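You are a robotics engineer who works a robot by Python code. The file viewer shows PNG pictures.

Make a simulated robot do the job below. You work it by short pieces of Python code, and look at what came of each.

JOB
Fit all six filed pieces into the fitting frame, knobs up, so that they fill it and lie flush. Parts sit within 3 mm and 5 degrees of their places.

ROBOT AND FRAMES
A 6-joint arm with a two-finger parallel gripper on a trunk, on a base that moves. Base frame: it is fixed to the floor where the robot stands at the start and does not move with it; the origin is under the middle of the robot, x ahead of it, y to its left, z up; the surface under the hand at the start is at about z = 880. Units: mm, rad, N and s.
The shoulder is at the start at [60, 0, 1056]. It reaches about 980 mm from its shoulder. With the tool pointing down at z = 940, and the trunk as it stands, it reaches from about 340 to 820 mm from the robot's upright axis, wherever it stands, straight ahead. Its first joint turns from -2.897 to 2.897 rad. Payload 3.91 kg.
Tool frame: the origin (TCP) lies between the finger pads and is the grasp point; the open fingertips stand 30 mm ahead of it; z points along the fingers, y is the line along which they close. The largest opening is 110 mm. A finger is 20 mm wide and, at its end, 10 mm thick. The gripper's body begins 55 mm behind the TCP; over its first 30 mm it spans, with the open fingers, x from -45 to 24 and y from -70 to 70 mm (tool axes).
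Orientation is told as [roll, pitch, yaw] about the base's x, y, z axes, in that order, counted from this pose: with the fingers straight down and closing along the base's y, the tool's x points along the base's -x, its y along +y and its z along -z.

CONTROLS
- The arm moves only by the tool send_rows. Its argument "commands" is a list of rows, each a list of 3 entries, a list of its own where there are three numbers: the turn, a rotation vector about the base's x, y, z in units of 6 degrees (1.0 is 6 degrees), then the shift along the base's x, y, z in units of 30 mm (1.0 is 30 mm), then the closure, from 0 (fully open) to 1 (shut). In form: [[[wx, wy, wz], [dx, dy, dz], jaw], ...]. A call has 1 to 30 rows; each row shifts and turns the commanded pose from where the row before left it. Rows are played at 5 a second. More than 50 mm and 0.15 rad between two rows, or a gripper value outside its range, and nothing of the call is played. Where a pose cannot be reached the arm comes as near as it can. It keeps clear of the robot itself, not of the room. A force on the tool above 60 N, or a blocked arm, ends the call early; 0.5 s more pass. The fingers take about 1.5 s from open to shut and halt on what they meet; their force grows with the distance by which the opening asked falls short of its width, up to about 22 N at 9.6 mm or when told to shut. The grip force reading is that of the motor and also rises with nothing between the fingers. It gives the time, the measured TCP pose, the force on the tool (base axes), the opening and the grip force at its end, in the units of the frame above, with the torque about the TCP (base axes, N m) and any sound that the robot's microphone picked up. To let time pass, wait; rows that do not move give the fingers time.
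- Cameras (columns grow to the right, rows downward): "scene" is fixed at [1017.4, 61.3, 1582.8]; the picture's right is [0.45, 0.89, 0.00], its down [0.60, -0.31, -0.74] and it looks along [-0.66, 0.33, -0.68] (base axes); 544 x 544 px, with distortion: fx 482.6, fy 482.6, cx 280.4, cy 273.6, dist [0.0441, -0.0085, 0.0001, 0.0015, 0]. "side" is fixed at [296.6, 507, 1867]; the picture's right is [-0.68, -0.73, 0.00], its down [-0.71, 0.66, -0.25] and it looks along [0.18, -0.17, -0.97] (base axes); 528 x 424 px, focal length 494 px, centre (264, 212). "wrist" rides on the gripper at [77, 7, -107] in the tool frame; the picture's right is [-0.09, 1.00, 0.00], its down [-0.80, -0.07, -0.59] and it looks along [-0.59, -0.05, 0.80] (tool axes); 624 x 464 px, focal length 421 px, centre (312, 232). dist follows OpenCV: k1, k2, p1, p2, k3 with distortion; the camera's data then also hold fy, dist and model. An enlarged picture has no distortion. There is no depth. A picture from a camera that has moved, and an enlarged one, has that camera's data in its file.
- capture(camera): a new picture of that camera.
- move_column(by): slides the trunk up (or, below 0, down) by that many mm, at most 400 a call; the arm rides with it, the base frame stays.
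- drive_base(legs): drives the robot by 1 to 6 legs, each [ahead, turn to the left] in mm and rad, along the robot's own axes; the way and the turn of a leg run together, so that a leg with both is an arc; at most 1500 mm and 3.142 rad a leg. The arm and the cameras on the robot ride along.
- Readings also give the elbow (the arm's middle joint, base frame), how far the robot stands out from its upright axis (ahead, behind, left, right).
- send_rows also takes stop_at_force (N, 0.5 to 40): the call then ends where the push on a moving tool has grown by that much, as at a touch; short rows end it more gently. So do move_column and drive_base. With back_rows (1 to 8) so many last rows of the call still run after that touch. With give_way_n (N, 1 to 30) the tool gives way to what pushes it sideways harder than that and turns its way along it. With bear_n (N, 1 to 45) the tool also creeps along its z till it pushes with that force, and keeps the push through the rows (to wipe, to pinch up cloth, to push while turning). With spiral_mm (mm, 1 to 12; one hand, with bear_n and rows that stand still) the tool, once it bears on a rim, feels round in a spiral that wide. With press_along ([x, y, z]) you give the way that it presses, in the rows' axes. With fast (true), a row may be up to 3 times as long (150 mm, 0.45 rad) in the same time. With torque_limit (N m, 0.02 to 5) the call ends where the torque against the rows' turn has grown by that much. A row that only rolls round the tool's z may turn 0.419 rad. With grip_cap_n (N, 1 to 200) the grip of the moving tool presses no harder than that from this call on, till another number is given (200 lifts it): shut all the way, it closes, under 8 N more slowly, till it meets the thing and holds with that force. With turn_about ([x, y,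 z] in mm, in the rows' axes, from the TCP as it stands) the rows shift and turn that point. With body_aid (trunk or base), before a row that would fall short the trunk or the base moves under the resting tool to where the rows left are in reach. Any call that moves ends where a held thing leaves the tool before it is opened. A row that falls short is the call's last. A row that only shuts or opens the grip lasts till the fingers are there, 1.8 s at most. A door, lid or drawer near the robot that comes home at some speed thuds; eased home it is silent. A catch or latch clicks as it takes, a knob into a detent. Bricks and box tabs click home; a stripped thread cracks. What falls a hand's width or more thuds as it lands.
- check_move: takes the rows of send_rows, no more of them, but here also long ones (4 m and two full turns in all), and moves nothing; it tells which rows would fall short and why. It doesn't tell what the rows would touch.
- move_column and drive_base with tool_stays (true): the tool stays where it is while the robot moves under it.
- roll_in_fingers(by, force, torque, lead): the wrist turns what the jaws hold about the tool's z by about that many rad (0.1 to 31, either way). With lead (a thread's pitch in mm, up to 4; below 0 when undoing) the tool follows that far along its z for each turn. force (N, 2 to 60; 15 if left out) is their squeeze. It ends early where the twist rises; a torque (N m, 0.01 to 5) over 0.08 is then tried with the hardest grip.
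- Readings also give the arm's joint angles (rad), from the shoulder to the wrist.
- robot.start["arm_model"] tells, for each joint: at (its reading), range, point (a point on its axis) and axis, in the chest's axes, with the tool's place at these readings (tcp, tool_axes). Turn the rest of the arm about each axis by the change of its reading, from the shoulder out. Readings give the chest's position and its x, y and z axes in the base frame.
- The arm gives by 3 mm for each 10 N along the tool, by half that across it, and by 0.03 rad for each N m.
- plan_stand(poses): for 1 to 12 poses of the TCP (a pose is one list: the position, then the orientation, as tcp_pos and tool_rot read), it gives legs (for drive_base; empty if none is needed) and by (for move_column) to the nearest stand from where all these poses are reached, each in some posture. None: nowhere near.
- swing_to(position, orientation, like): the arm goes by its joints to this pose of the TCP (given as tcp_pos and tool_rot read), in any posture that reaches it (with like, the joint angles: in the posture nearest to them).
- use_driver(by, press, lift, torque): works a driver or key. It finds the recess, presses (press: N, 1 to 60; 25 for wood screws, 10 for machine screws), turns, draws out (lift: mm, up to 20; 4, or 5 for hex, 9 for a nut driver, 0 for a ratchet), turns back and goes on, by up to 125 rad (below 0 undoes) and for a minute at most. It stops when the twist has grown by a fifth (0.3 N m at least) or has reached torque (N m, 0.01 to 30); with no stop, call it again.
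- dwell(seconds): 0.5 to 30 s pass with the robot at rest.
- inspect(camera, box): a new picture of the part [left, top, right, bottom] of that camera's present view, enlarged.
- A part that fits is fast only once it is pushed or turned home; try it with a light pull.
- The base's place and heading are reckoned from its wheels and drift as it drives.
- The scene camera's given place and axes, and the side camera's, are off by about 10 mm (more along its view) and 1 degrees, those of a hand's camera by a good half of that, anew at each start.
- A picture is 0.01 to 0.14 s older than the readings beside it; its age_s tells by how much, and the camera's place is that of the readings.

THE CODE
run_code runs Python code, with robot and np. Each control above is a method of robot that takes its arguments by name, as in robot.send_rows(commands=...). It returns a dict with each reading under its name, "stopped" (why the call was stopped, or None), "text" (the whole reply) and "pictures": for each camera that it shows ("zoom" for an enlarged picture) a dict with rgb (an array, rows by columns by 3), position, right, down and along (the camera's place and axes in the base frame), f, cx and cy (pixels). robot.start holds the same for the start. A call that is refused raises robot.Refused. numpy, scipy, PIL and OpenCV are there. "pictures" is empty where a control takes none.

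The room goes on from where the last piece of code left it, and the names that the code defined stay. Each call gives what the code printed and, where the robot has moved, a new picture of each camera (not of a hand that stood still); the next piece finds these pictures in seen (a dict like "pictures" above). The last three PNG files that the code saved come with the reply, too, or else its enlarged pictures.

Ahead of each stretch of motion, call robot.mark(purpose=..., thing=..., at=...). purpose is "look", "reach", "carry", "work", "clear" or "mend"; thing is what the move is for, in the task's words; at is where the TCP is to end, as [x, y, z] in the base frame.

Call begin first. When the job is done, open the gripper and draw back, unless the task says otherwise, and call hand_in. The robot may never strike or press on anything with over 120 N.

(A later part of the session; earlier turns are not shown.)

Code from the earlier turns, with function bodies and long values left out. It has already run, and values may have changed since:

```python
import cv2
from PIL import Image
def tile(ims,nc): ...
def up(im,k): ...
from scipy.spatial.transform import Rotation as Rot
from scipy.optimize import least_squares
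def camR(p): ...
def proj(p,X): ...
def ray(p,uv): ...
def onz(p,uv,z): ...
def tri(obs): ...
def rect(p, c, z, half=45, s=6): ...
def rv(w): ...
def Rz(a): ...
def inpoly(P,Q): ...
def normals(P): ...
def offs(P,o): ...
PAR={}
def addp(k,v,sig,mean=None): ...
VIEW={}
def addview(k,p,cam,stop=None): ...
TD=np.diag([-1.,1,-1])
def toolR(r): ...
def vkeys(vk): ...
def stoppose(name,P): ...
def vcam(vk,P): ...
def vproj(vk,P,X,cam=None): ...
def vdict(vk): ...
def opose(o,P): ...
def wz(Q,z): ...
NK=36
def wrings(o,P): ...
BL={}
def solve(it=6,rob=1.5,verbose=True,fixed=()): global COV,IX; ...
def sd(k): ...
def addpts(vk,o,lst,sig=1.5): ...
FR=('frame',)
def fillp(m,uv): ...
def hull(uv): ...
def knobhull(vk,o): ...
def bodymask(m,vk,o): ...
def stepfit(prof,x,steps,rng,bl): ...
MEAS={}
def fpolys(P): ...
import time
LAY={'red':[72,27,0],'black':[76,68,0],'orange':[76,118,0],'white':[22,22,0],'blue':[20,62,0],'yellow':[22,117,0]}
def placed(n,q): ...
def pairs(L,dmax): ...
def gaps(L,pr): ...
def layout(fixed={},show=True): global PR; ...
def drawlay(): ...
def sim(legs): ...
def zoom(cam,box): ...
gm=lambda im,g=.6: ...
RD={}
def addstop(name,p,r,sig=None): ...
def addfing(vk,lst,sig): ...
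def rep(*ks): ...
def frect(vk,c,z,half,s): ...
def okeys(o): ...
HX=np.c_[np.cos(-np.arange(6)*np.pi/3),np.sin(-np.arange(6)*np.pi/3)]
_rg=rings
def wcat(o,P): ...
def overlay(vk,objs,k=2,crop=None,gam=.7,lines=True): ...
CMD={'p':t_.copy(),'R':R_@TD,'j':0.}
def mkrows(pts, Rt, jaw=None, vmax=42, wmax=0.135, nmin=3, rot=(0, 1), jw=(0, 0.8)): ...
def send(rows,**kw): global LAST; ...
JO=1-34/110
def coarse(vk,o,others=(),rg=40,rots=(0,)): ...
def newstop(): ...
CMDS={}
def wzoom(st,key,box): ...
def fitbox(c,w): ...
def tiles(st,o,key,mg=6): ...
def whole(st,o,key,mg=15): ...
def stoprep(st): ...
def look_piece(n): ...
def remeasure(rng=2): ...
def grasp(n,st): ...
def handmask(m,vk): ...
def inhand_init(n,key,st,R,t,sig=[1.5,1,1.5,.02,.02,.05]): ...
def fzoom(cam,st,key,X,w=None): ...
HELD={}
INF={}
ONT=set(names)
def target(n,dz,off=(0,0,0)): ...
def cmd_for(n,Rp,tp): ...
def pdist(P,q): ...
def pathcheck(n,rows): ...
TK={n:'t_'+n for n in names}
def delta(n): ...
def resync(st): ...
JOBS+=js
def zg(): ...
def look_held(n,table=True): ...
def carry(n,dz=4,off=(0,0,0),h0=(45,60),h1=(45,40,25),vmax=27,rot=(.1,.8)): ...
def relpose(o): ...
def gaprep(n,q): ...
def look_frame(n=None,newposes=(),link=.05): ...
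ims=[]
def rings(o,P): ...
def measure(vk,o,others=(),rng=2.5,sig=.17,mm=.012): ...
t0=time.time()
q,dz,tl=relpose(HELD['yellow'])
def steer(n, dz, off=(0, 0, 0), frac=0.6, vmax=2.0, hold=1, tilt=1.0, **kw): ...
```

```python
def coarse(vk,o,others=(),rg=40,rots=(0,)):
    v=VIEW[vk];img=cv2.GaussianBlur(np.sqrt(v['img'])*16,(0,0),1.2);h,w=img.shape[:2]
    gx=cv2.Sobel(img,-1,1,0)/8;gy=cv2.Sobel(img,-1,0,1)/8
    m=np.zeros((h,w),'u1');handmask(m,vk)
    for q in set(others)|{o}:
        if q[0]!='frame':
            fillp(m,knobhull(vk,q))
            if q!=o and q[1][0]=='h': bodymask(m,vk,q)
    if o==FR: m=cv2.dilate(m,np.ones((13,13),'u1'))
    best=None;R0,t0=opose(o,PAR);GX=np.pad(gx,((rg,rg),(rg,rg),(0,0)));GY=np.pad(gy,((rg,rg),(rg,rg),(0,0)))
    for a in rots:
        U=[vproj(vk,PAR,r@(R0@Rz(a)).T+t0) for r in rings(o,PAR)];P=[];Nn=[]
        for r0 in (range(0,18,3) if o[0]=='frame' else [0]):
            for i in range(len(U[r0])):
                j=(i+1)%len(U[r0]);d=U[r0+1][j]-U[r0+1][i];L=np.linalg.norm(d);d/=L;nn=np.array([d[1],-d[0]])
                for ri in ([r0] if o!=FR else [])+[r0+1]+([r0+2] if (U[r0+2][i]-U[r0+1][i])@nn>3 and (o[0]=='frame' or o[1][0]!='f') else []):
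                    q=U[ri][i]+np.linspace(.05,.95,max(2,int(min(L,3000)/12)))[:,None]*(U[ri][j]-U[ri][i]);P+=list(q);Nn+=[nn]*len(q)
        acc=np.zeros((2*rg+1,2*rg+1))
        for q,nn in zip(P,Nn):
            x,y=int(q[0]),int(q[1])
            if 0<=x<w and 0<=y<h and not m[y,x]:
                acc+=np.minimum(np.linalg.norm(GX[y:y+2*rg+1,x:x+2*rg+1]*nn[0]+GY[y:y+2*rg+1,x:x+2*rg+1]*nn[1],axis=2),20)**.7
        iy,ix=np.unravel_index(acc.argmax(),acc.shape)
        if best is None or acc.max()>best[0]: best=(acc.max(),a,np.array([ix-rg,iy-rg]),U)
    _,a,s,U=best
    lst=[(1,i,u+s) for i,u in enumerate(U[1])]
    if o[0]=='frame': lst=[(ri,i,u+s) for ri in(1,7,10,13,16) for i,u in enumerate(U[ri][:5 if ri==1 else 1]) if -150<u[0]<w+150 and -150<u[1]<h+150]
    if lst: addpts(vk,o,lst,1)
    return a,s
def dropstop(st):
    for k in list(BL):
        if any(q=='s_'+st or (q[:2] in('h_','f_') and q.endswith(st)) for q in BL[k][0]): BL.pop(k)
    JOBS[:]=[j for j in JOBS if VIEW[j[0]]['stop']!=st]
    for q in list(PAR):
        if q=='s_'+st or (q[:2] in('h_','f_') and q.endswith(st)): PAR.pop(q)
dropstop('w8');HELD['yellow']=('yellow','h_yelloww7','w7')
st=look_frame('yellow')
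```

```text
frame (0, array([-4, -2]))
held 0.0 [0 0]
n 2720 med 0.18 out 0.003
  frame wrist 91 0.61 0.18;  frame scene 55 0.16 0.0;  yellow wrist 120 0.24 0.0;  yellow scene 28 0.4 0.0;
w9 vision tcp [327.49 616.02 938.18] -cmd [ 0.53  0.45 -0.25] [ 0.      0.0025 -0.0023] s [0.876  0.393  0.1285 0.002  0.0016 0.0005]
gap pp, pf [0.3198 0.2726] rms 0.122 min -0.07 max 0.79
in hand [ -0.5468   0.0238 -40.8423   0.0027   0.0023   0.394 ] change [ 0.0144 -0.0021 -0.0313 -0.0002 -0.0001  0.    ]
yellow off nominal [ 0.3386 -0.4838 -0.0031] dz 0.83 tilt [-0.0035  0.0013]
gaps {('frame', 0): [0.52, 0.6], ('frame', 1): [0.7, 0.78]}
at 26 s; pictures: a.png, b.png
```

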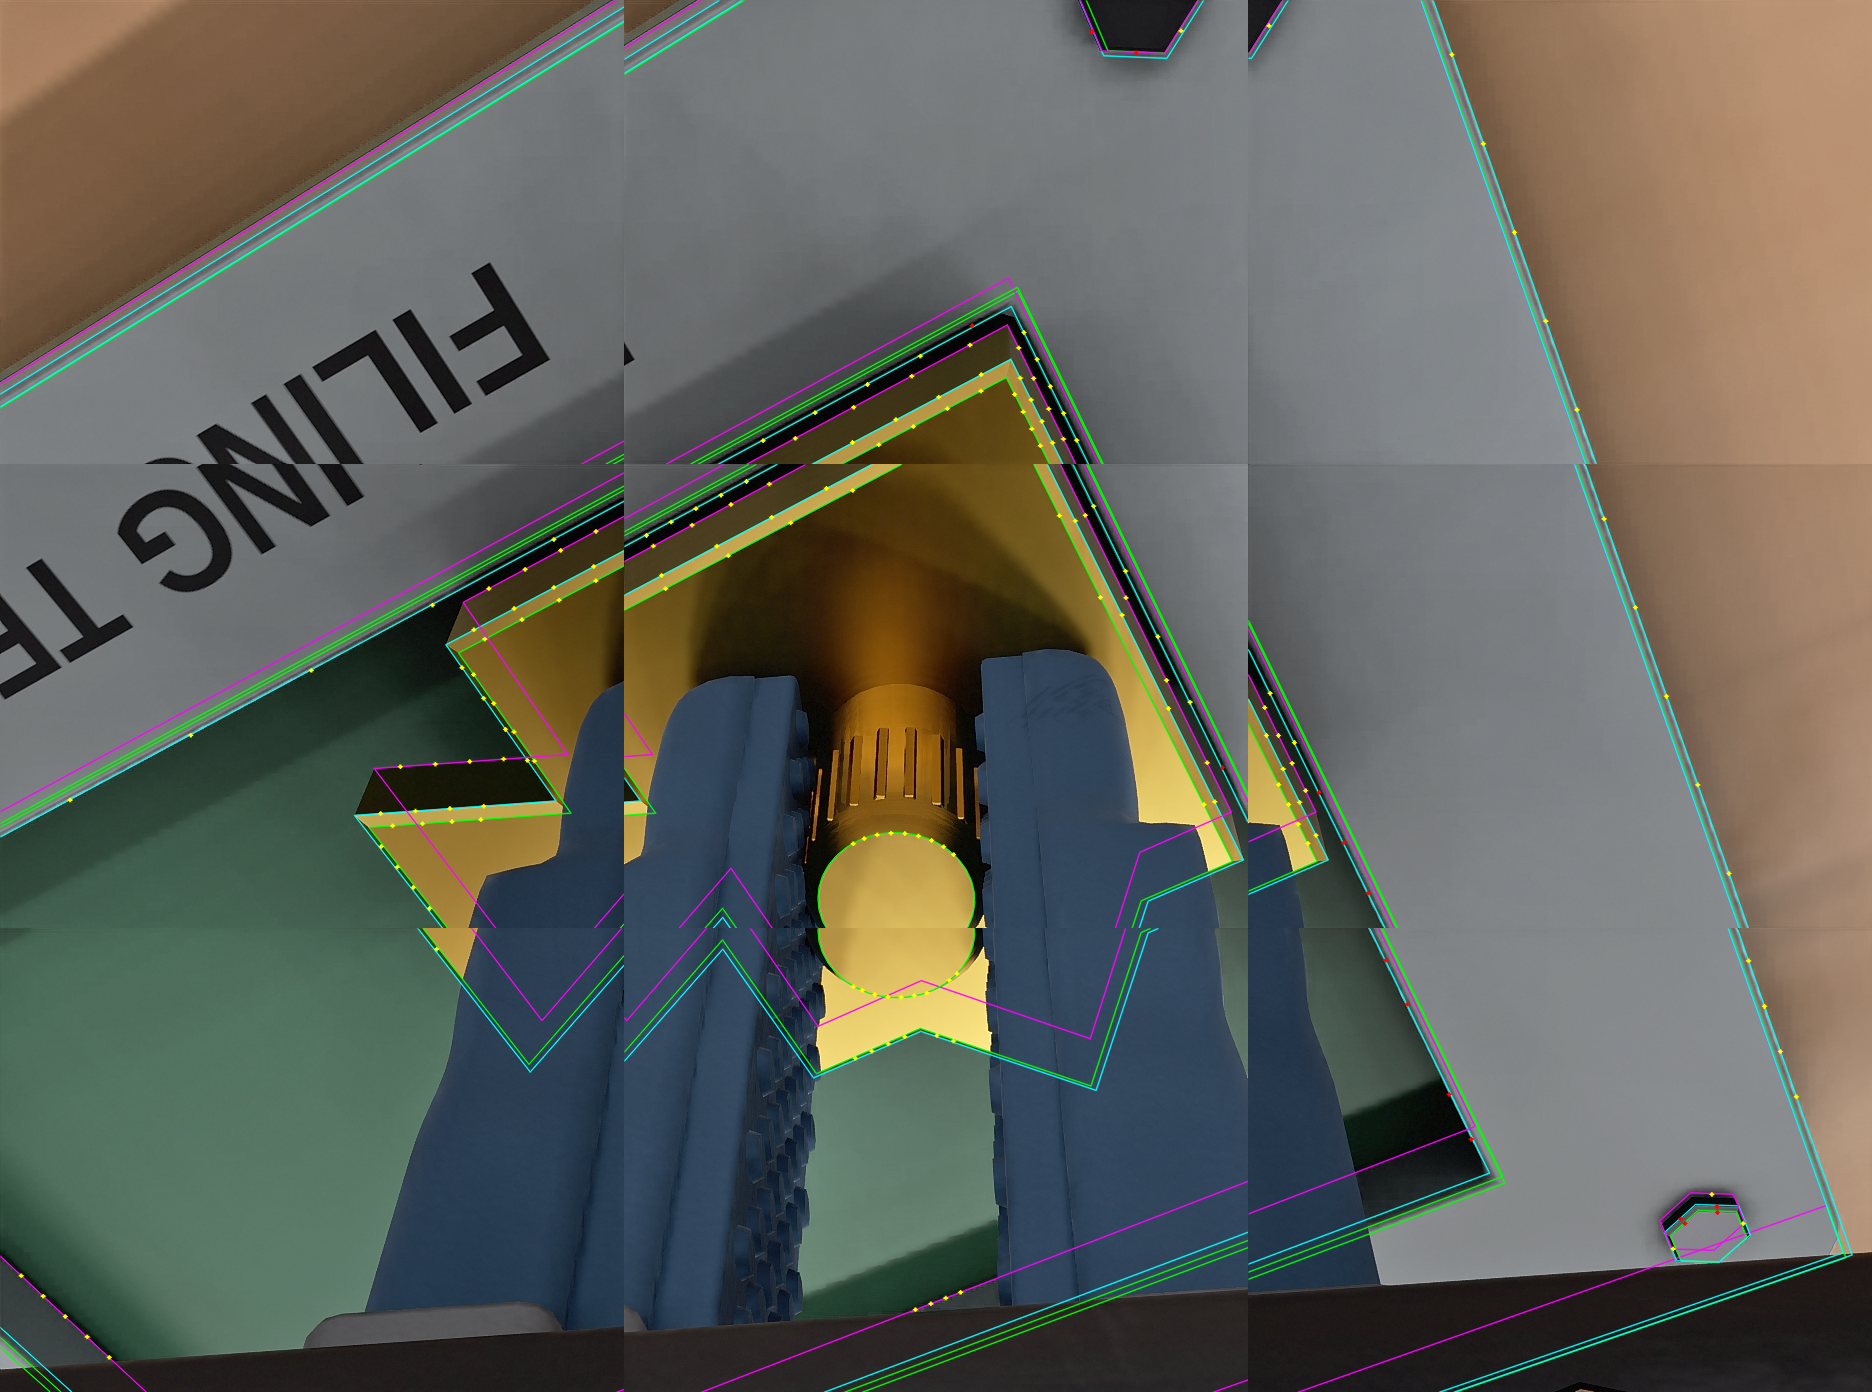

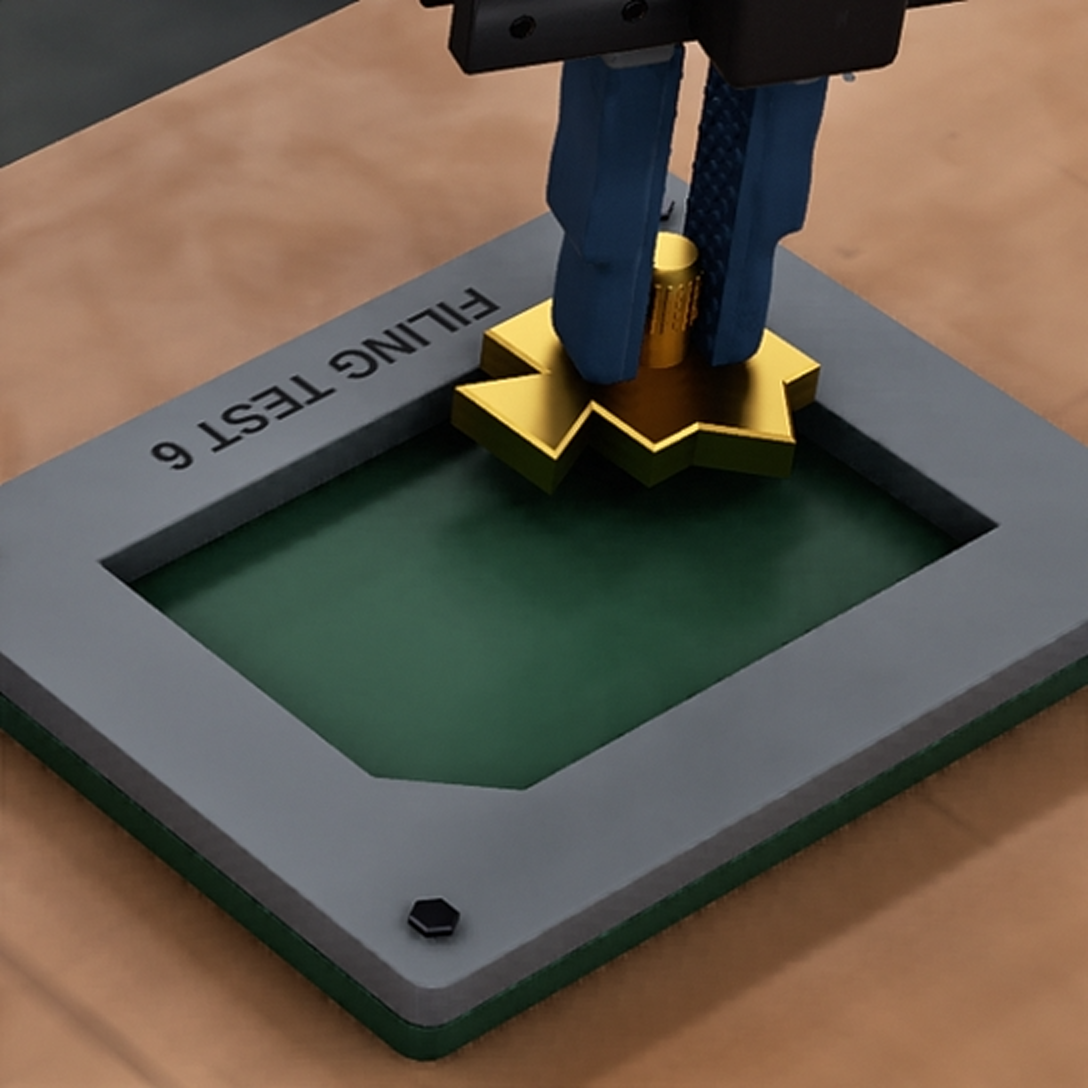

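```python
_sf=stepfit
from scipy.ndimage import gaussian_filter1d
def stepfit(prof,x,steps,rng,bl):
    if rng<6: return _sf(prof,x,steps,rng,bl)
    g=np.linalg.norm(gaussian_filter1d(np.sqrt(np.maximum(prof,0))*16,1.2,axis=0,order=1),axis=1)*2
    ss=np.arange(-rng,rng+.01,.25);sc=sum(np.interp(ss+s,x,g)**.7 for s in steps)*(1-.3*(ss/rng)**2);j=sc.argmax()
    if g.max()<5: return None
    return ss[j],g.max()*2
def refit(st,rngs=(12,7,4,2.5,2,2)):
    objs=[FR]+list(INF.values())+[x for x in HELD.values() if x[2]==st]
    T=[k for k in VIEW if VIEW[k]['stop']==st and (k[1][0]=='g' or k[0] in('scene','side'))];js=[(k,x,objs) for k in T for x in objs]
    JOBS[:]=[j for j in JOBS if VIEW[j[0]]['stop']!=st]
    for rng in rngs:
        ok=[j for j in js if measure(*j,rng=2 if VIEW[j[0]]['cam']!='wrist' else (rng if j[1]==FR or j[1][1][0]=='f' else min(rng,4)))];solve(2,verbose=False,rob=max(1.5,rng-.5))
    JOBS.extend(ok)
    for x in objs:
        for cam in('wrist','scene','side'):
            rr=[BL['e',k,y][1](PAR) for k,y,_ in ok if y==x and VIEW[k]['cam']==cam]
            if rr: rr=np.concatenate(rr);print(' ',x[0],cam,len(rr),np.median(abs(rr)).round(2),(abs(rr)>2).mean().round(2),end=';')
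    print();stoprep(st);layout()
    for k,x in INF.items(): print(k,'off nominal',PAR[x[1]]-LAY[k])
    for n,o in HELD.items():
        if o[2]==st: q,dz,tl=relpose(o);print('in hand',PAR[o[1]]);print(n,'HELD off nominal',q-LAY[n],'dz',round(dz,2),'tilt',tl);gaprep(n,q)
    Image.fromarray(tile([overlay((st,'g%d%d'%(iy,ix)),objs,1) for iy in range(3) for ix in(1,2,3)],3)).resize((1404,1044),Image.LANCZOS).save('a.png')
    Image.fromarray(VIEW['scene',st+'fr']['p']['rgb']).save('b.png')
def look_frame(n=None,newposes=(),link=.05):
    st=newstop();objs=[FR]
    for k in newposes:
        old=PAR[INF[k][1]];ko=INF[k][1];INF[k]=(k,'f_'+k+st);addp(INF[k][1],old,[.4,.4,.015])
    objs+=list(INF.values())
    if n:
        ok=HELD[n][1];o=(n,'h_'+n+st,st);addp(o[1],PAR[ok],[2,1,2,.03,.05,.05]);HELD[n]=o;objs.append(o)
        BL['link',o]=([ok,o[1]],lambda P:(P[ok]-P[o[1]])/np.array([1,1,1,.02,.02,.02])/link)
        v2=whole(st,o,n);a,s=coarse(v2,o,objs,rg=30,rots=np.arange(-.04,.041,.01));print('held moved',round(a,3),s)
        if abs(a)>.005 or abs(s).max()>1:
            BL.pop(('link',o));solve(2,rob=20,verbose=False)
            for rng in(4,2.5): measure(v2,o,objs,rng=rng);solve(2,rob=6,verbose=False)
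        BL.pop(('pt',v2,o),None);BL.pop(('e',v2,o),None)
    vk=wzoom(st,'all',[0,0,620,461]);print('frame',coarse(vk,FR,objs,rg=8)[1]);solve(2,rob=20,verbose=False);BL.pop(('pt',vk,FR),None)
    for iy,y in enumerate((0,97,194)):
        for ix,x in enumerate((0,121,242,363,484)): wzoom(st,'g%d%d'%(iy,ix),[x,y,x+140,y+104])
    Rf,tf=opose(FR,PAR);fzoom('scene',st,'fr',tf+Rf@[46,69,17])
    refit(st)
    if n: print('change in hand',PAR[o[1]]-PAR[ok])
    return st
refit('w9');stoprep('w7')
```

```text
frame wrist 90 0.33 0.01;  frame scene 55 0.11 0.0;  yellow wrist 121 0.25 0.0;  yellow scene 28 0.28 0.0;
w9 vision tcp [327.48 616.15 937.98] -cmd [ 0.52  0.58 -0.45] [-0.0015  0.001  -0.0026] s [ 0.8679  0.5245 -0.0748  0.0004  0.0001  0.0001]
gap pp, pf [0.3187 0.2887] rms 0.123 min -0.07 max 0.79
in hand [ -0.5787   0.0287 -40.8054   0.0025   0.0022   0.3939]
yellow HELD off nominal [ 0.3888 -0.3512 -0.0036] dz 0.62 tilt [-0.0055  0.0001]
gaps {('frame', 0): [0.58, 0.68], ('frame', 1): [0.56, 0.67]}
w7 vision tcp [327.8  616.2  941.72] -cmd [ 0.11  0.63 -0.06] [0.0041 0.0017 0.0011] s [-0.4133 -0.1041  0.2468 -0.0006  0.0011 -0.0014]
at 26 s; pictures: a.png, b.png
```

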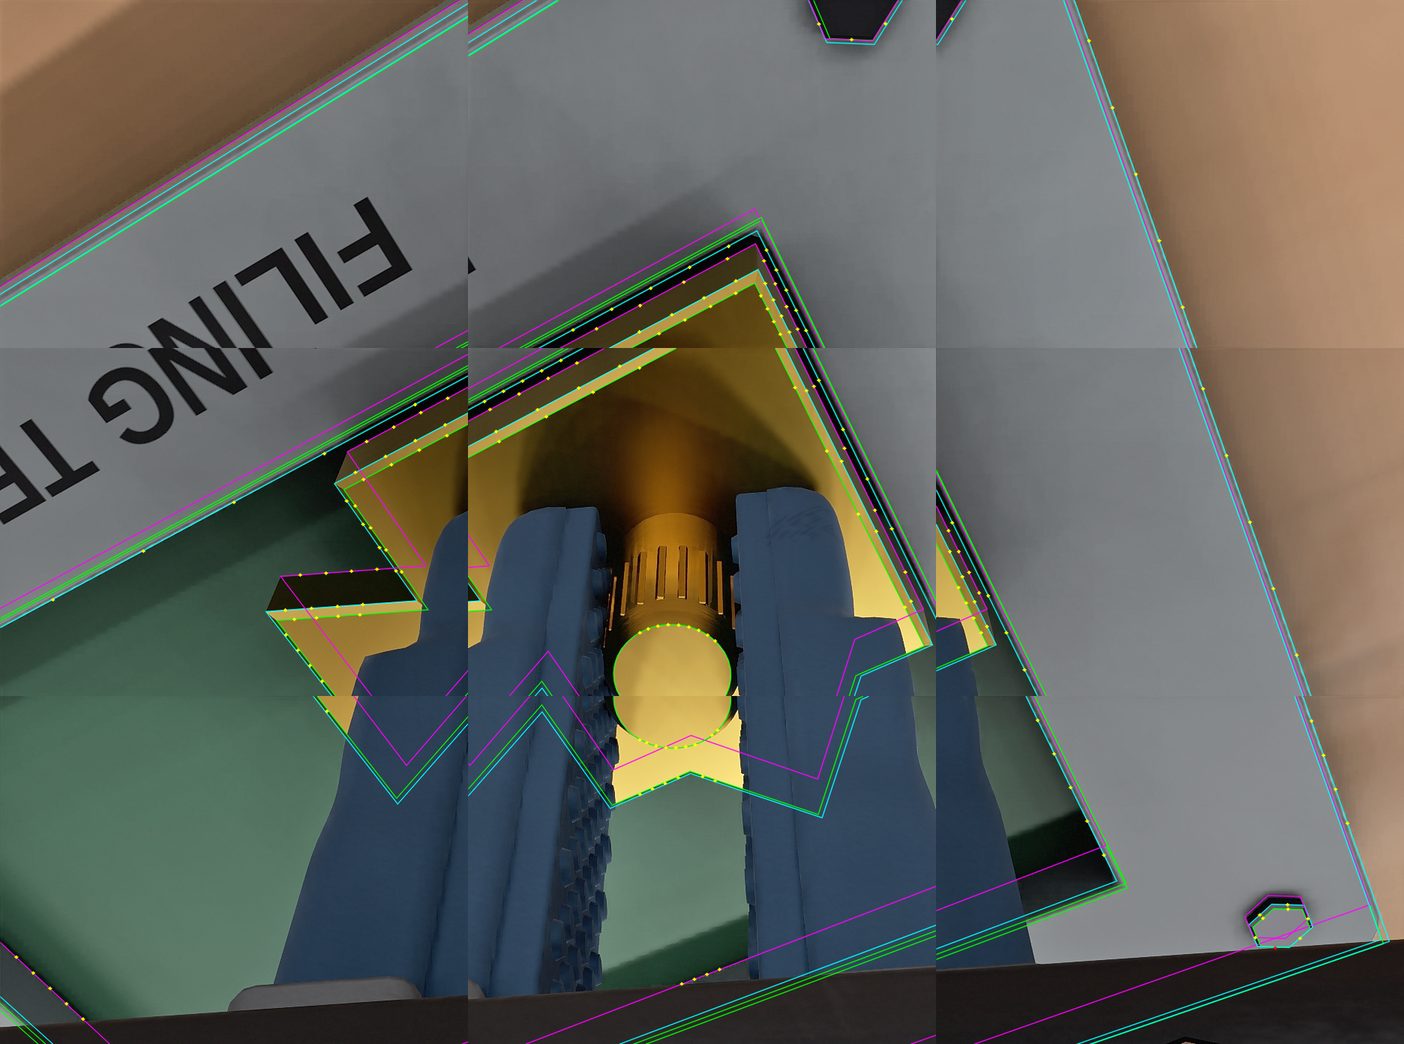

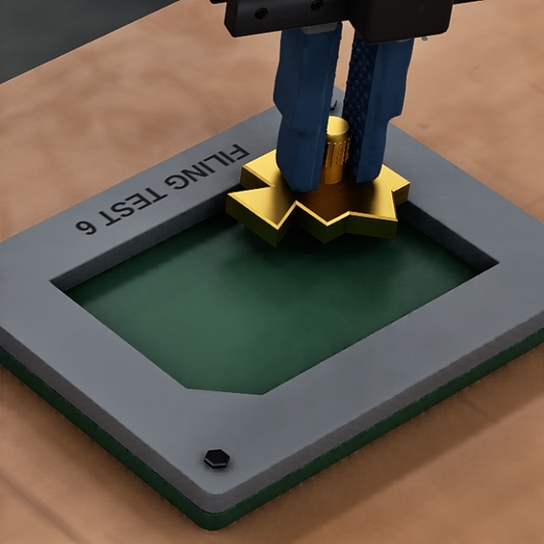

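```python
AM=robot.start['arm_model'];JI=[0,1,3,4,5,6]
CHp=np.array([-11.3,238.25,1055.7]);CHR=Rz(np.arctan2(.6377,.7703))
def fk(q):
    R=np.eye(3);t=np.zeros(3)
    for k,j in enumerate(JI):
        ax=np.array(AM['axis'][j]);ax/=np.linalg.norm(ax);Rj=rv(ax*(q[k]-AM['at'][j]));p=np.array(AM['point'][j])
        t=t+R@(p-Rj@p);R=R@Rj
    return CHR@R,CHp+CHR@(R@np.array(AM['tcp'])+t)
def ik(p,R,q0):
    def f(q):
        Rq,t=fk(q);return np.r_[t-p,200*Rot.from_matrix(Rq@R.T).as_rotvec()]
    return least_squares(f,q0,xtol=1e-12).x
def jrep(sts):
    for s in sts:
        qr=np.array(RD[s][1]['joint angles'])[JI];R,t=stoppose(s,PAR);qv=ik(t,R@TD,qr);qc=ik(*CMDS[s],qr)
        print(s,'cmd',qc,'vis-cmd (mrad)',((qv-qc)*1e3).round(1),'read-cmd',((qr-qc)*1e3).round(1))
jrep(['w2','w3','w4','w5','w6','w7','w9'])
```

```text
w2 cmd [ 0.3243  0.9545  0.9011 -0.0001  1.2859 -0.1817] vis-cmd (mrad) [ 2.6 -0.1 -1.8  2.8  2.6 -0.9] read-cmd [ 0.7 -1.5 -0.1  2.1  2.1 -0.3]
w3 cmd [ 0.3248  1.0172  0.9495 -0.0018  1.1748 -0.1815] vis-cmd (mrad) [ 0.6 -4.   7.4 -2.9 -8.1  3. ] read-cmd [-1.8 -5.2  6.5 -1.2 -5.8  3.5]
w4 cmd [ 0.2119  0.6307  1.426  -0.0038  1.0823  0.2038] vis-cmd (mrad) [ 0.1  0.1  0.1  0.1  0.  -0.5] read-cmd [-2.9 -0.7 -0.  -1.2 -0.3  2.2]
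w5 cmd [ 0.2613  0.8166  1.3492 -0.0002  0.9758  0.1304] vis-cmd (mrad) [-2.1  1.5 -0.5 -4.8 -2.2  0.8] read-cmd [-3.3  0.4 -0.2 -2.8 -1.8  2.6]
w6 cmd [ 0.2567  0.7877  1.36   -0.0002  0.9938  0.135 ] vis-cmd (mrad) [-1.5  1.7 -1.4 -4.1 -0.6 -0.4] read-cmd [-3.7 -0.7  1.  -2.8 -0.8  1. ]
w7 cmd [-0.1676  0.3895  2.0754 -0.0023  0.6767  1.0778] vis-cmd (mrad) [ 1.1  0.4 -0.4  6.4 -1.9 -7.1] read-cmd [-0.4 -2.5 -0.4  5.3 -1.7 -4.8]
w9 cmd [-0.1715  0.396   2.0771 -0.0118  0.6714  1.0854] vis-cmd (mrad) [-0.   3.  -3.4 -0.3  2.3  2.8] read-cmd [-1.5  2.  -4.1 -2.2  3.6  5.6]
at 26 s; pictures: none, as the robot has not moved
```

```python
def steer(n,dz,off=(0,0,0),span=(0,.6),vmax=2.,hold=1,gain=1.,rgain=.5,**kw):
    Rp,tp=target(n,dz,off);R0,t0=opose(HELD[n],PAR);Rp=rv(rgain*Rot.from_matrix(Rp@R0.T).as_rotvec())@R0;tp[:2]=t0[:2]+gain*(tp-t0)[:2]
    p,R=cmd_for(n,Rp,tp);d=p-CMD['p'];w=Rot.from_matrix(R@CMD['R'].T).as_rotvec();print('move',d,w)
    N=max(2,int(np.ceil(abs(d[2])/vmax)));t=np.arange(N+1)/N;a=np.diff(np.clip((t-span[0])/(span[1]-span[0]),0,1))
    rows=[[w*x/np.radians(6),np.array([d[0]*x,d[1]*x,d[2]/N])/30,1.] for x in a]+[[[0,0,0],[0,0,0],1.]]*hold
    return send(rows,**kw)
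r=steer('yellow',-9.3,(-.1,0,0),span=(.3,.9),stop_at_force=8);print(r['text']);st=look_frame('yellow');jrep([st])
```

```text
move [-0.5258  0.1486 -9.9233] [0.0027 0.0004 0.0018]
6 rows t 26.9 stopped None | tcp [327.2, 615.4, 928.5] [-0.003, -0.006, -0.216] | cmd [326.43 615.72 928.5 ] [-0.0034 -0.0039 -0.2112] | F [1.8, 1.6, -0.5] [0.04, 0.01, -0.01] w 13.3 22.5
time_s: 26.9
tcp_pos: [327.2, 615.4, 928.5]
tool_rot: [-0.003, -0.006, -0.216]
contact_force: [1.8, 1.6, -0.5]
wrist_torque: [0.04, 0.01, -0.01]
width: 13.3
grip_force: 22.5
joint angles: [-0.175, 0.414, 0.0, 2.082, -0.012, 0.648, 1.091]
elbow: [164.6, 426.6, 1406.5]
joints allow a turn about the tool's z of: [1.92, -4.014]
trunk travel left (down, up): [-481.0, 129.0]
robot x, y, heading: [-12.3, 236.2, 0.693]
stands out: [561.0, 260.0, 263.0, 263.0]
chest position: [-11.2, 238.3, 1055.7]
chest axes: [[0.7701, 0.6379, -0.0002], [-0.6379, 0.7701, 0.0], [0.0002, 0.0002, 1.0]]
held moved 0.0 [0 0]
frame [-3 -1]
  frame wrist 64 0.09 0.02;  frame scene 55 0.11 0.0;  yellow wrist 94 0.37 0.01;  yellow scene 19 0.27 0.0;
w10 vision tcp [326.73 615.7  928.35] -cmd [ 0.29 -0.02 -0.15] [-0.0018 -0.0008 -0.0042] s [ 0.1042  0.518   0.2172 -0.001   0.0007  0.0003]
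gap pp, pf [0.3183 0.2967] rms 0.123 min -0.08 max 0.79
in hand [ -0.6095   0.0433 -40.7886   0.0021   0.0033   0.3947]
yellow HELD off nominal [-0.3271 -0.4203 -0.0024] dz -8.98 tilt [-0.0033 -0.0005]
gaps {('frame', 0): [-0.1, -0.05], ('frame', 1): [0.66, 0.72]}
change in hand [-0.0098  0.0063 -0.0024 -0.0002  0.0009  0.0009]
w10 cmd [-0.1717  0.4138  2.0848 -0.0087  0.6442  1.0815] vis-cmd (mrad) [-0.3  0.9 -1.  -2.9  1.   6.8] read-cmd [-3.3  0.2 -2.8 -3.3  3.8  9.5]
at 27 s; pictures: scene, wrist, side, a.png, b.png
```

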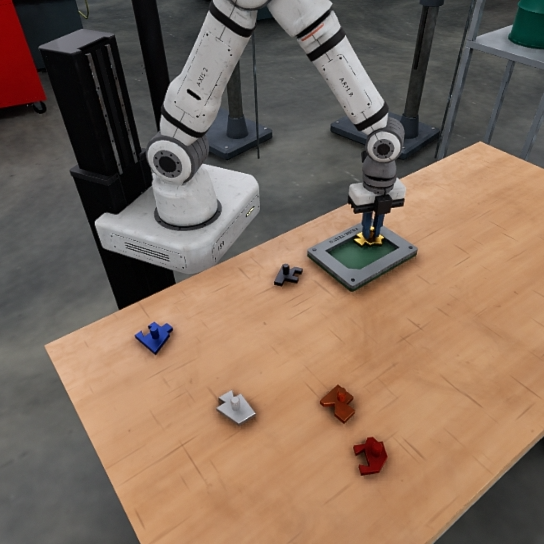

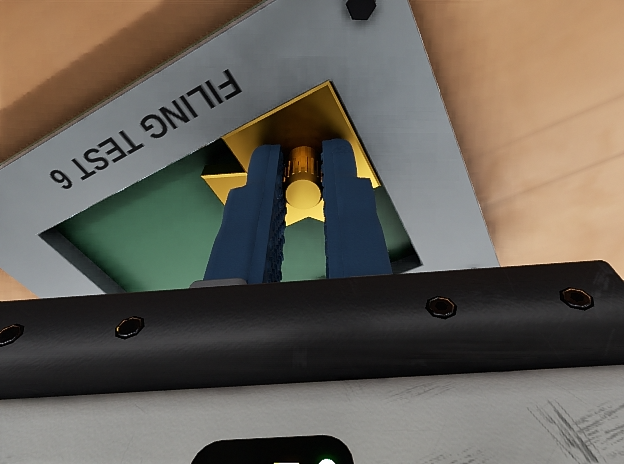

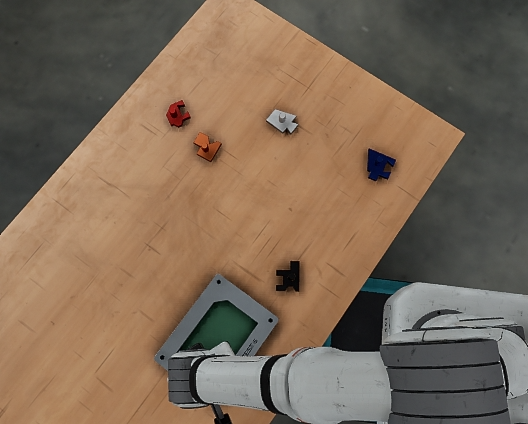

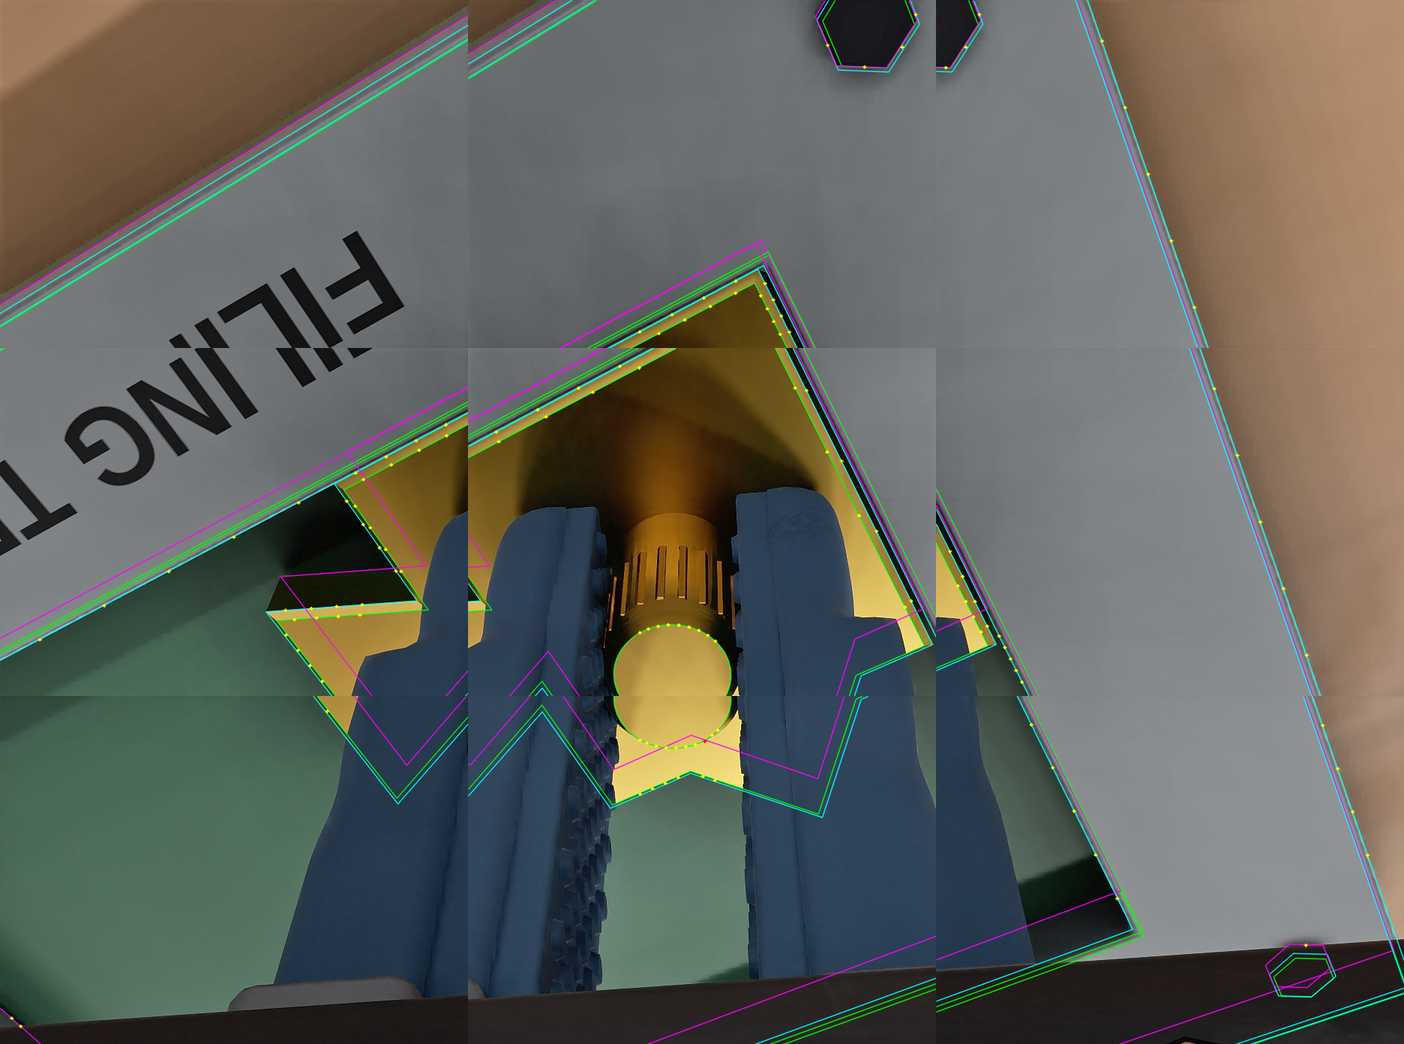

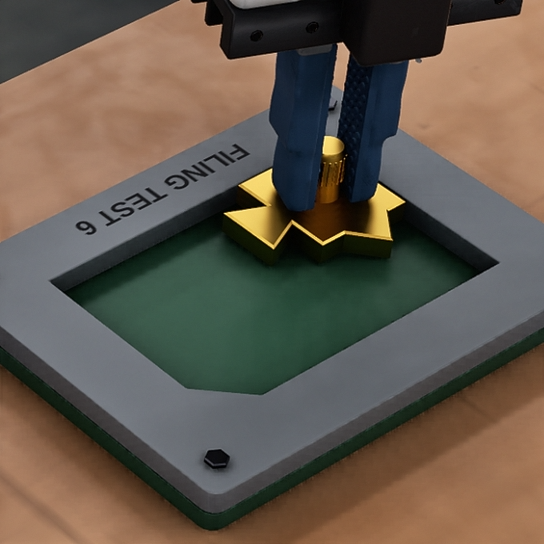

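```python
def nudge(d,yaw=0,N=2,hold=1,**kw):
    Rf,_=opose(FR,PAR);d=Rf@np.array(d,float)
    return send([[[0,0,yaw/N/np.radians(6)],d/N/30,1.]]*N+[[[0,0,0],[0,0,0],1.]]*hold,**kw)
r=nudge([.1,.6,0]);st=look_frame('yellow');jrep([st])
```

```text
3 rows t 27.6 stopped None | tcp [327.1, 615.7, 928.5] [-0.008, -0.004, -0.213] | cmd [326.42 616.32 928.5 ] [-0.0034 -0.0039 -0.2112] | F [1.5, -2.2, 0.5] [0.03, -0.01, 0.03] w 13.3 22.1
held moved 0.0 [0 0]
frame [-3 -1]
  frame wrist 61 0.09 0.0;  frame scene 55 0.1 0.0;  yellow wrist 94 0.28 0.01;  yellow scene 19 0.28 0.0;
w11 vision tcp [326.61 615.87 928.32] -cmd [ 0.19 -0.45 -0.18] [-0.0033 -0.0008 -0.0029] s [ 0.1369  0.4673  0.2075  0.0004 -0.0006 -0.0005]
gap pp, pf [0.3175 0.3016] rms 0.123 min -0.08 max 0.79
in hand [ -0.6343   0.0414 -40.7704   0.0021   0.0034   0.3946]
yellow HELD off nominal [-0.3756 -0.1911 -0.0012] dz -8.98 tilt [-0.0048 -0.0001]
gaps {('frame', 0): [-0.11, -0.12], ('frame', 1): [0.46, 0.46]}
change in hand [-0.0071 -0.0063  0.0031 -0.0001  0.0002  0.0001]
w11 cmd [-0.1726  0.4146  2.0833 -0.0087  0.6449  1.0824] vis-cmd (mrad) [-0.3  0.7 -0.5 -4.6  1.9  6.8] read-cmd [-2.4 -0.6 -3.3 -5.3  4.1 10.6]
at 28 s; pictures: scene, wrist, side, a.png, b.png
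```

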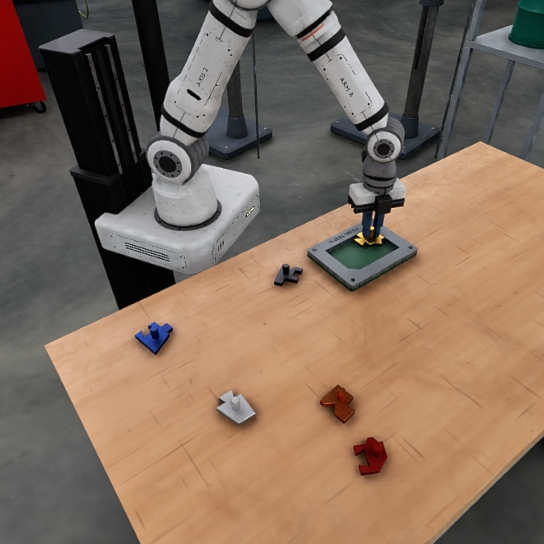

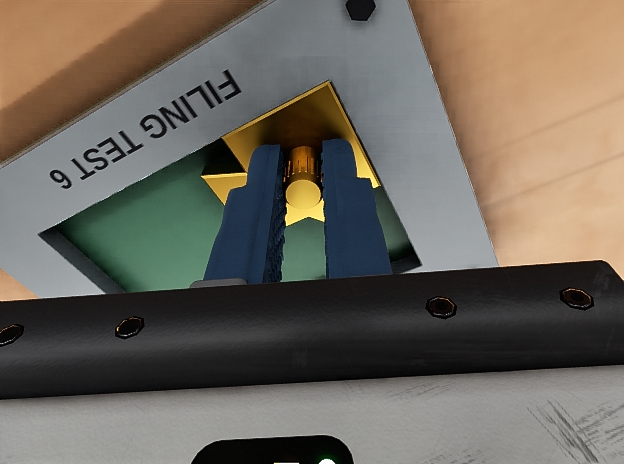

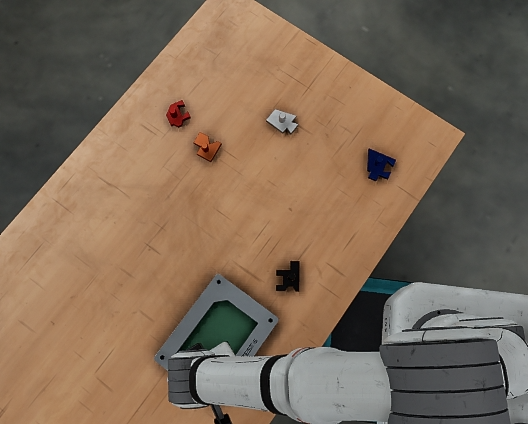

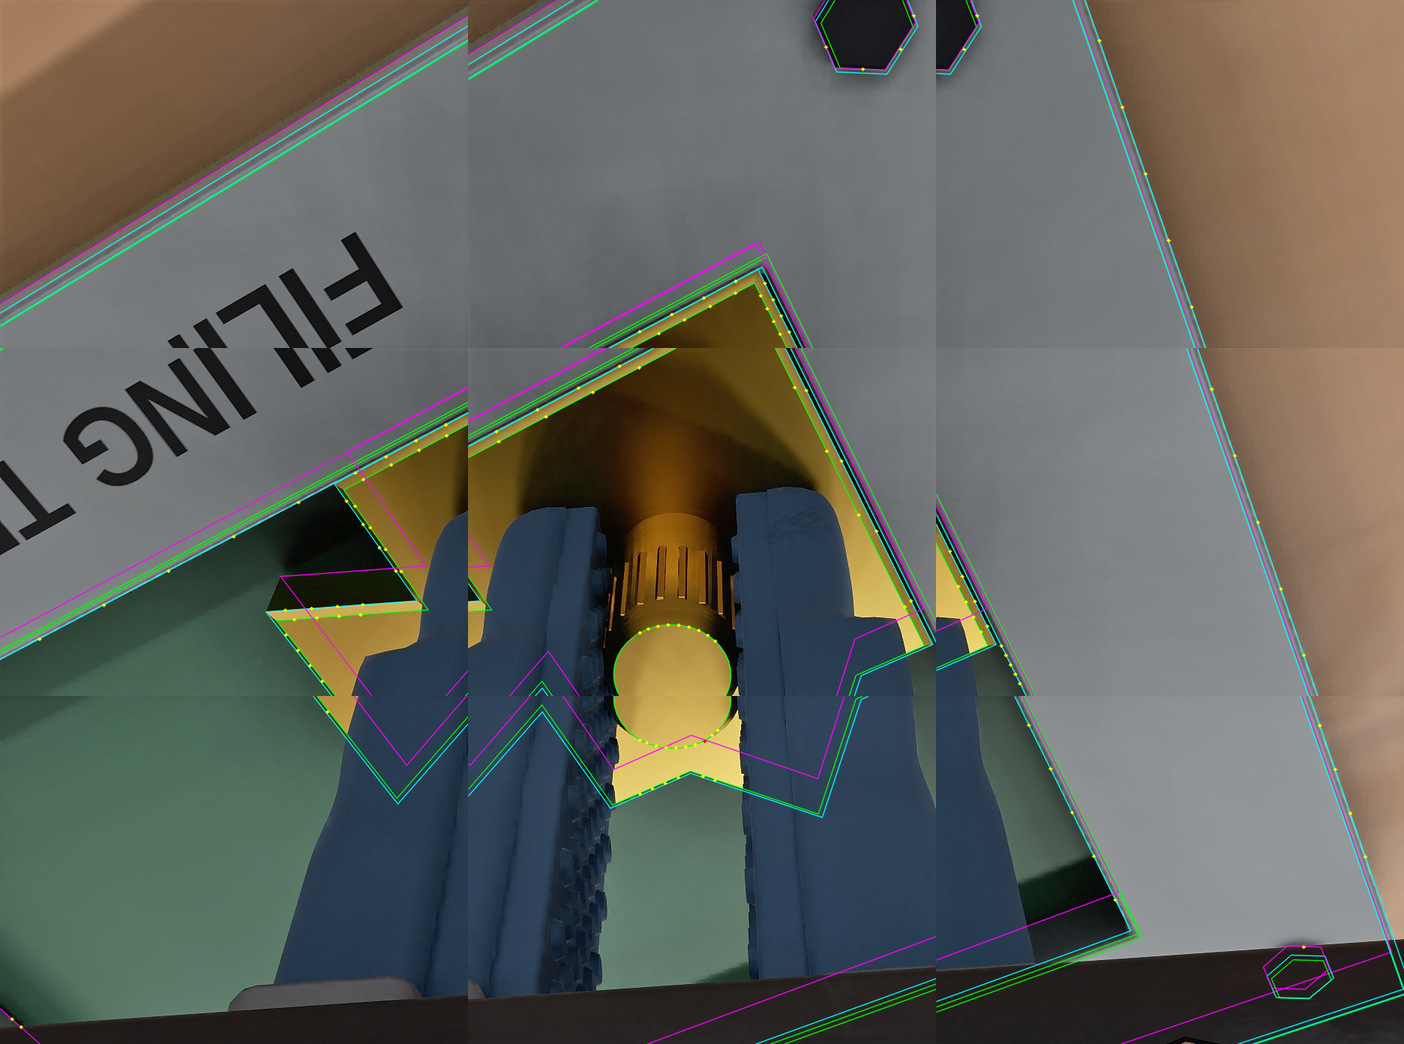

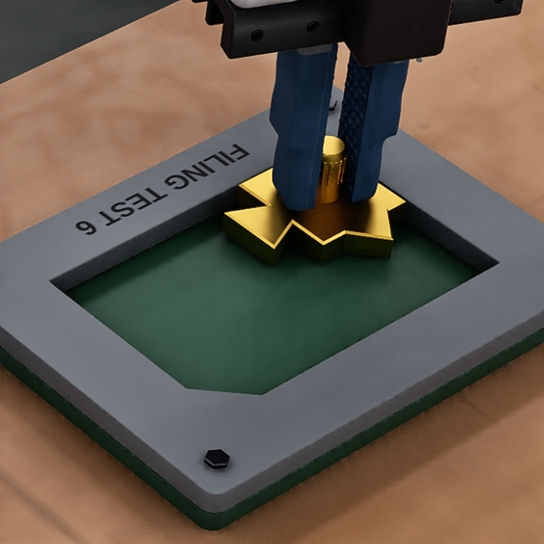

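```python
r=nudge([0.05,.3,0],N=1,hold=1)
def setdown(n):
    q,_,_=relpose(HELD[n]);INF[n]=(n,'f_'+n);addp('f_'+n,q,[.4,.4,.015]);HELD.pop(n)
JR=1-28/110
def release(n):
    robot.mark(purpose='clear',thing=n+' filed piece',at=[float(x) for x in CMD['p']+[0,0,30]])
    r=send([[[0,0,0],[0,0,0],JR]]);setdown(n);return r
def reach(n,psi_g,dry=False,turn=0):
    g=np.r_[PAR[TK[n]][:2],zg()];s=CMD['p'].copy()
    rows=mkrows([s+[0,0,35],s+[0,0,60],s+[0,0,75],g+[0,0,95],g+[0,0,60]],Rz(psi_g),JO,rot=(.15,.95),jw=(.3,.35))
    # fingertip clearance to the knobs on the way
    p=s.copy();R=CMD['R'];m=1e9;obs=[opose(x,PAR)[1] for x in INF.values()]+[opose((k,TK[k]),PAR)[1] for k in ONT]
    for a,b,c in rows:
        for _ in range(5):
            p=p+6*np.array(b);R=rv(np.array(a)*np.radians(6)/5)@R
            for k in obs:
                q=abs(R.T@(k-p));m=min(m,np.hypot(max(np.hypot(max(q[0]-10,0),max(14-q[1],q[1]-25,0))-7.3,0),max(p[2]-30-k[2]-31.3,0)))
    print('finger clearance',round(m,1),robot.check_move(commands=rows[:30])['text'],len(rows))
    if dry or m<4: return rows
    robot.mark(purpose='reach',thing=n+' filed piece',at=[float(x) for x in g]);return send(rows)
release('yellow');r=reach('blue',-.9-delta('blue'))
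def look_piece(n):
    st=newstop();o=(n,TK[n]);vk=whole(st,o,n);print(coarse(vk,o));solve(3,rob=20,verbose=False)
    for rng in(5,3): measure(vk,o,rng=rng);solve(2,rob=6,verbose=False)
    T=tiles(st,o,n);js=[(k,o,()) for k in T];BL.pop(('e',vk,o));old=[j for j in JOBS if j[1]==o];JOBS.extend(js)
    for rng in(5,4,2.5,2):
        c=[measure(*j,rng=rng) for j in js];[measure(*j,rng=1.5) for j in old];solve(2,verbose=rng==2,rob=rng-.5)
    print(c,'rms',[float(BL['e',k,o][1](PAR).std().round(2)) for k in T if ('e',k,o) in BL]);stoprep(st);rep(TK[n],'g','cam_wrist');layout()
    Image.fromarray(tile([overlay(k,[o],1) for k in T],2)).save('a.png');return st
st=look_piece('blue')
```

```text
2 rows t 28.1 stopped None | tcp [326.4, 616.7, 927.7] [-0.011, -0.006, -0.214] | cmd [326.42 616.63 928.5 ] [-0.0034 -0.0039 -0.2112] | F [0.9, -3.1, -1.2] [-0.06, -0.02, 0.02] w 13.3 21.9
1 rows t 28.9 stopped None | tcp [326.2, 616.6, 927.4] [-0.003, -0.009, -0.215] | cmd [326.42 616.63 928.5 ] [-0.0034 -0.0039 -0.2112] | F [-0.4, 0.3, -0.5] [-0.02, -0.01, -0.01] w 28.3 0.0
finger clearance 5.9 every row is in reach 20
20 rows t 33.3 stopped None | tcp [389.7, 93.4, 980.6] [0.001, -0.004, 0.87] | cmd [390.18  93.02 981.17] [0.     0.     0.8683] | F [0.2, 0.3, -0.3] [0.01, 0.0, 0.0] w 34.3 0.0
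(0, array([5, 2]))
n 3439 med 0.16 out 0.0
[36, 54, 61, 90] rms [0.2, 0.22, 0.38, 0.35]
w12 vision tcp [389.34  92.99 980.87] -cmd [-0.84 -0.03 -0.3 ] [ 0.0034 -0.0004  0.0015] s [ 0.1257 -0.4513  0.1382  0.0005 -0.0001 -0.0001]
t_blue [389.9108  93.4804   1.9597] +- [0.3422 0.3002 0.0134]
g [879.6747   9.2764   0.8214  22.0112   5.836 ] +- [0.4346 0.0149 0.0015 0.0308 0.005 ]
cam_wrist [ 2.8413  3.8491 -0.5277  0.007  -0.     -0.0047] +- [0.1513 0.262  0.3926 0.0005 0.0006 0.0006]
gap pp, pf [0.3244 0.2922] rms 0.12 min -0.07 max 0.8
at 33 s; pictures: scene, wrist, side, a.png
```

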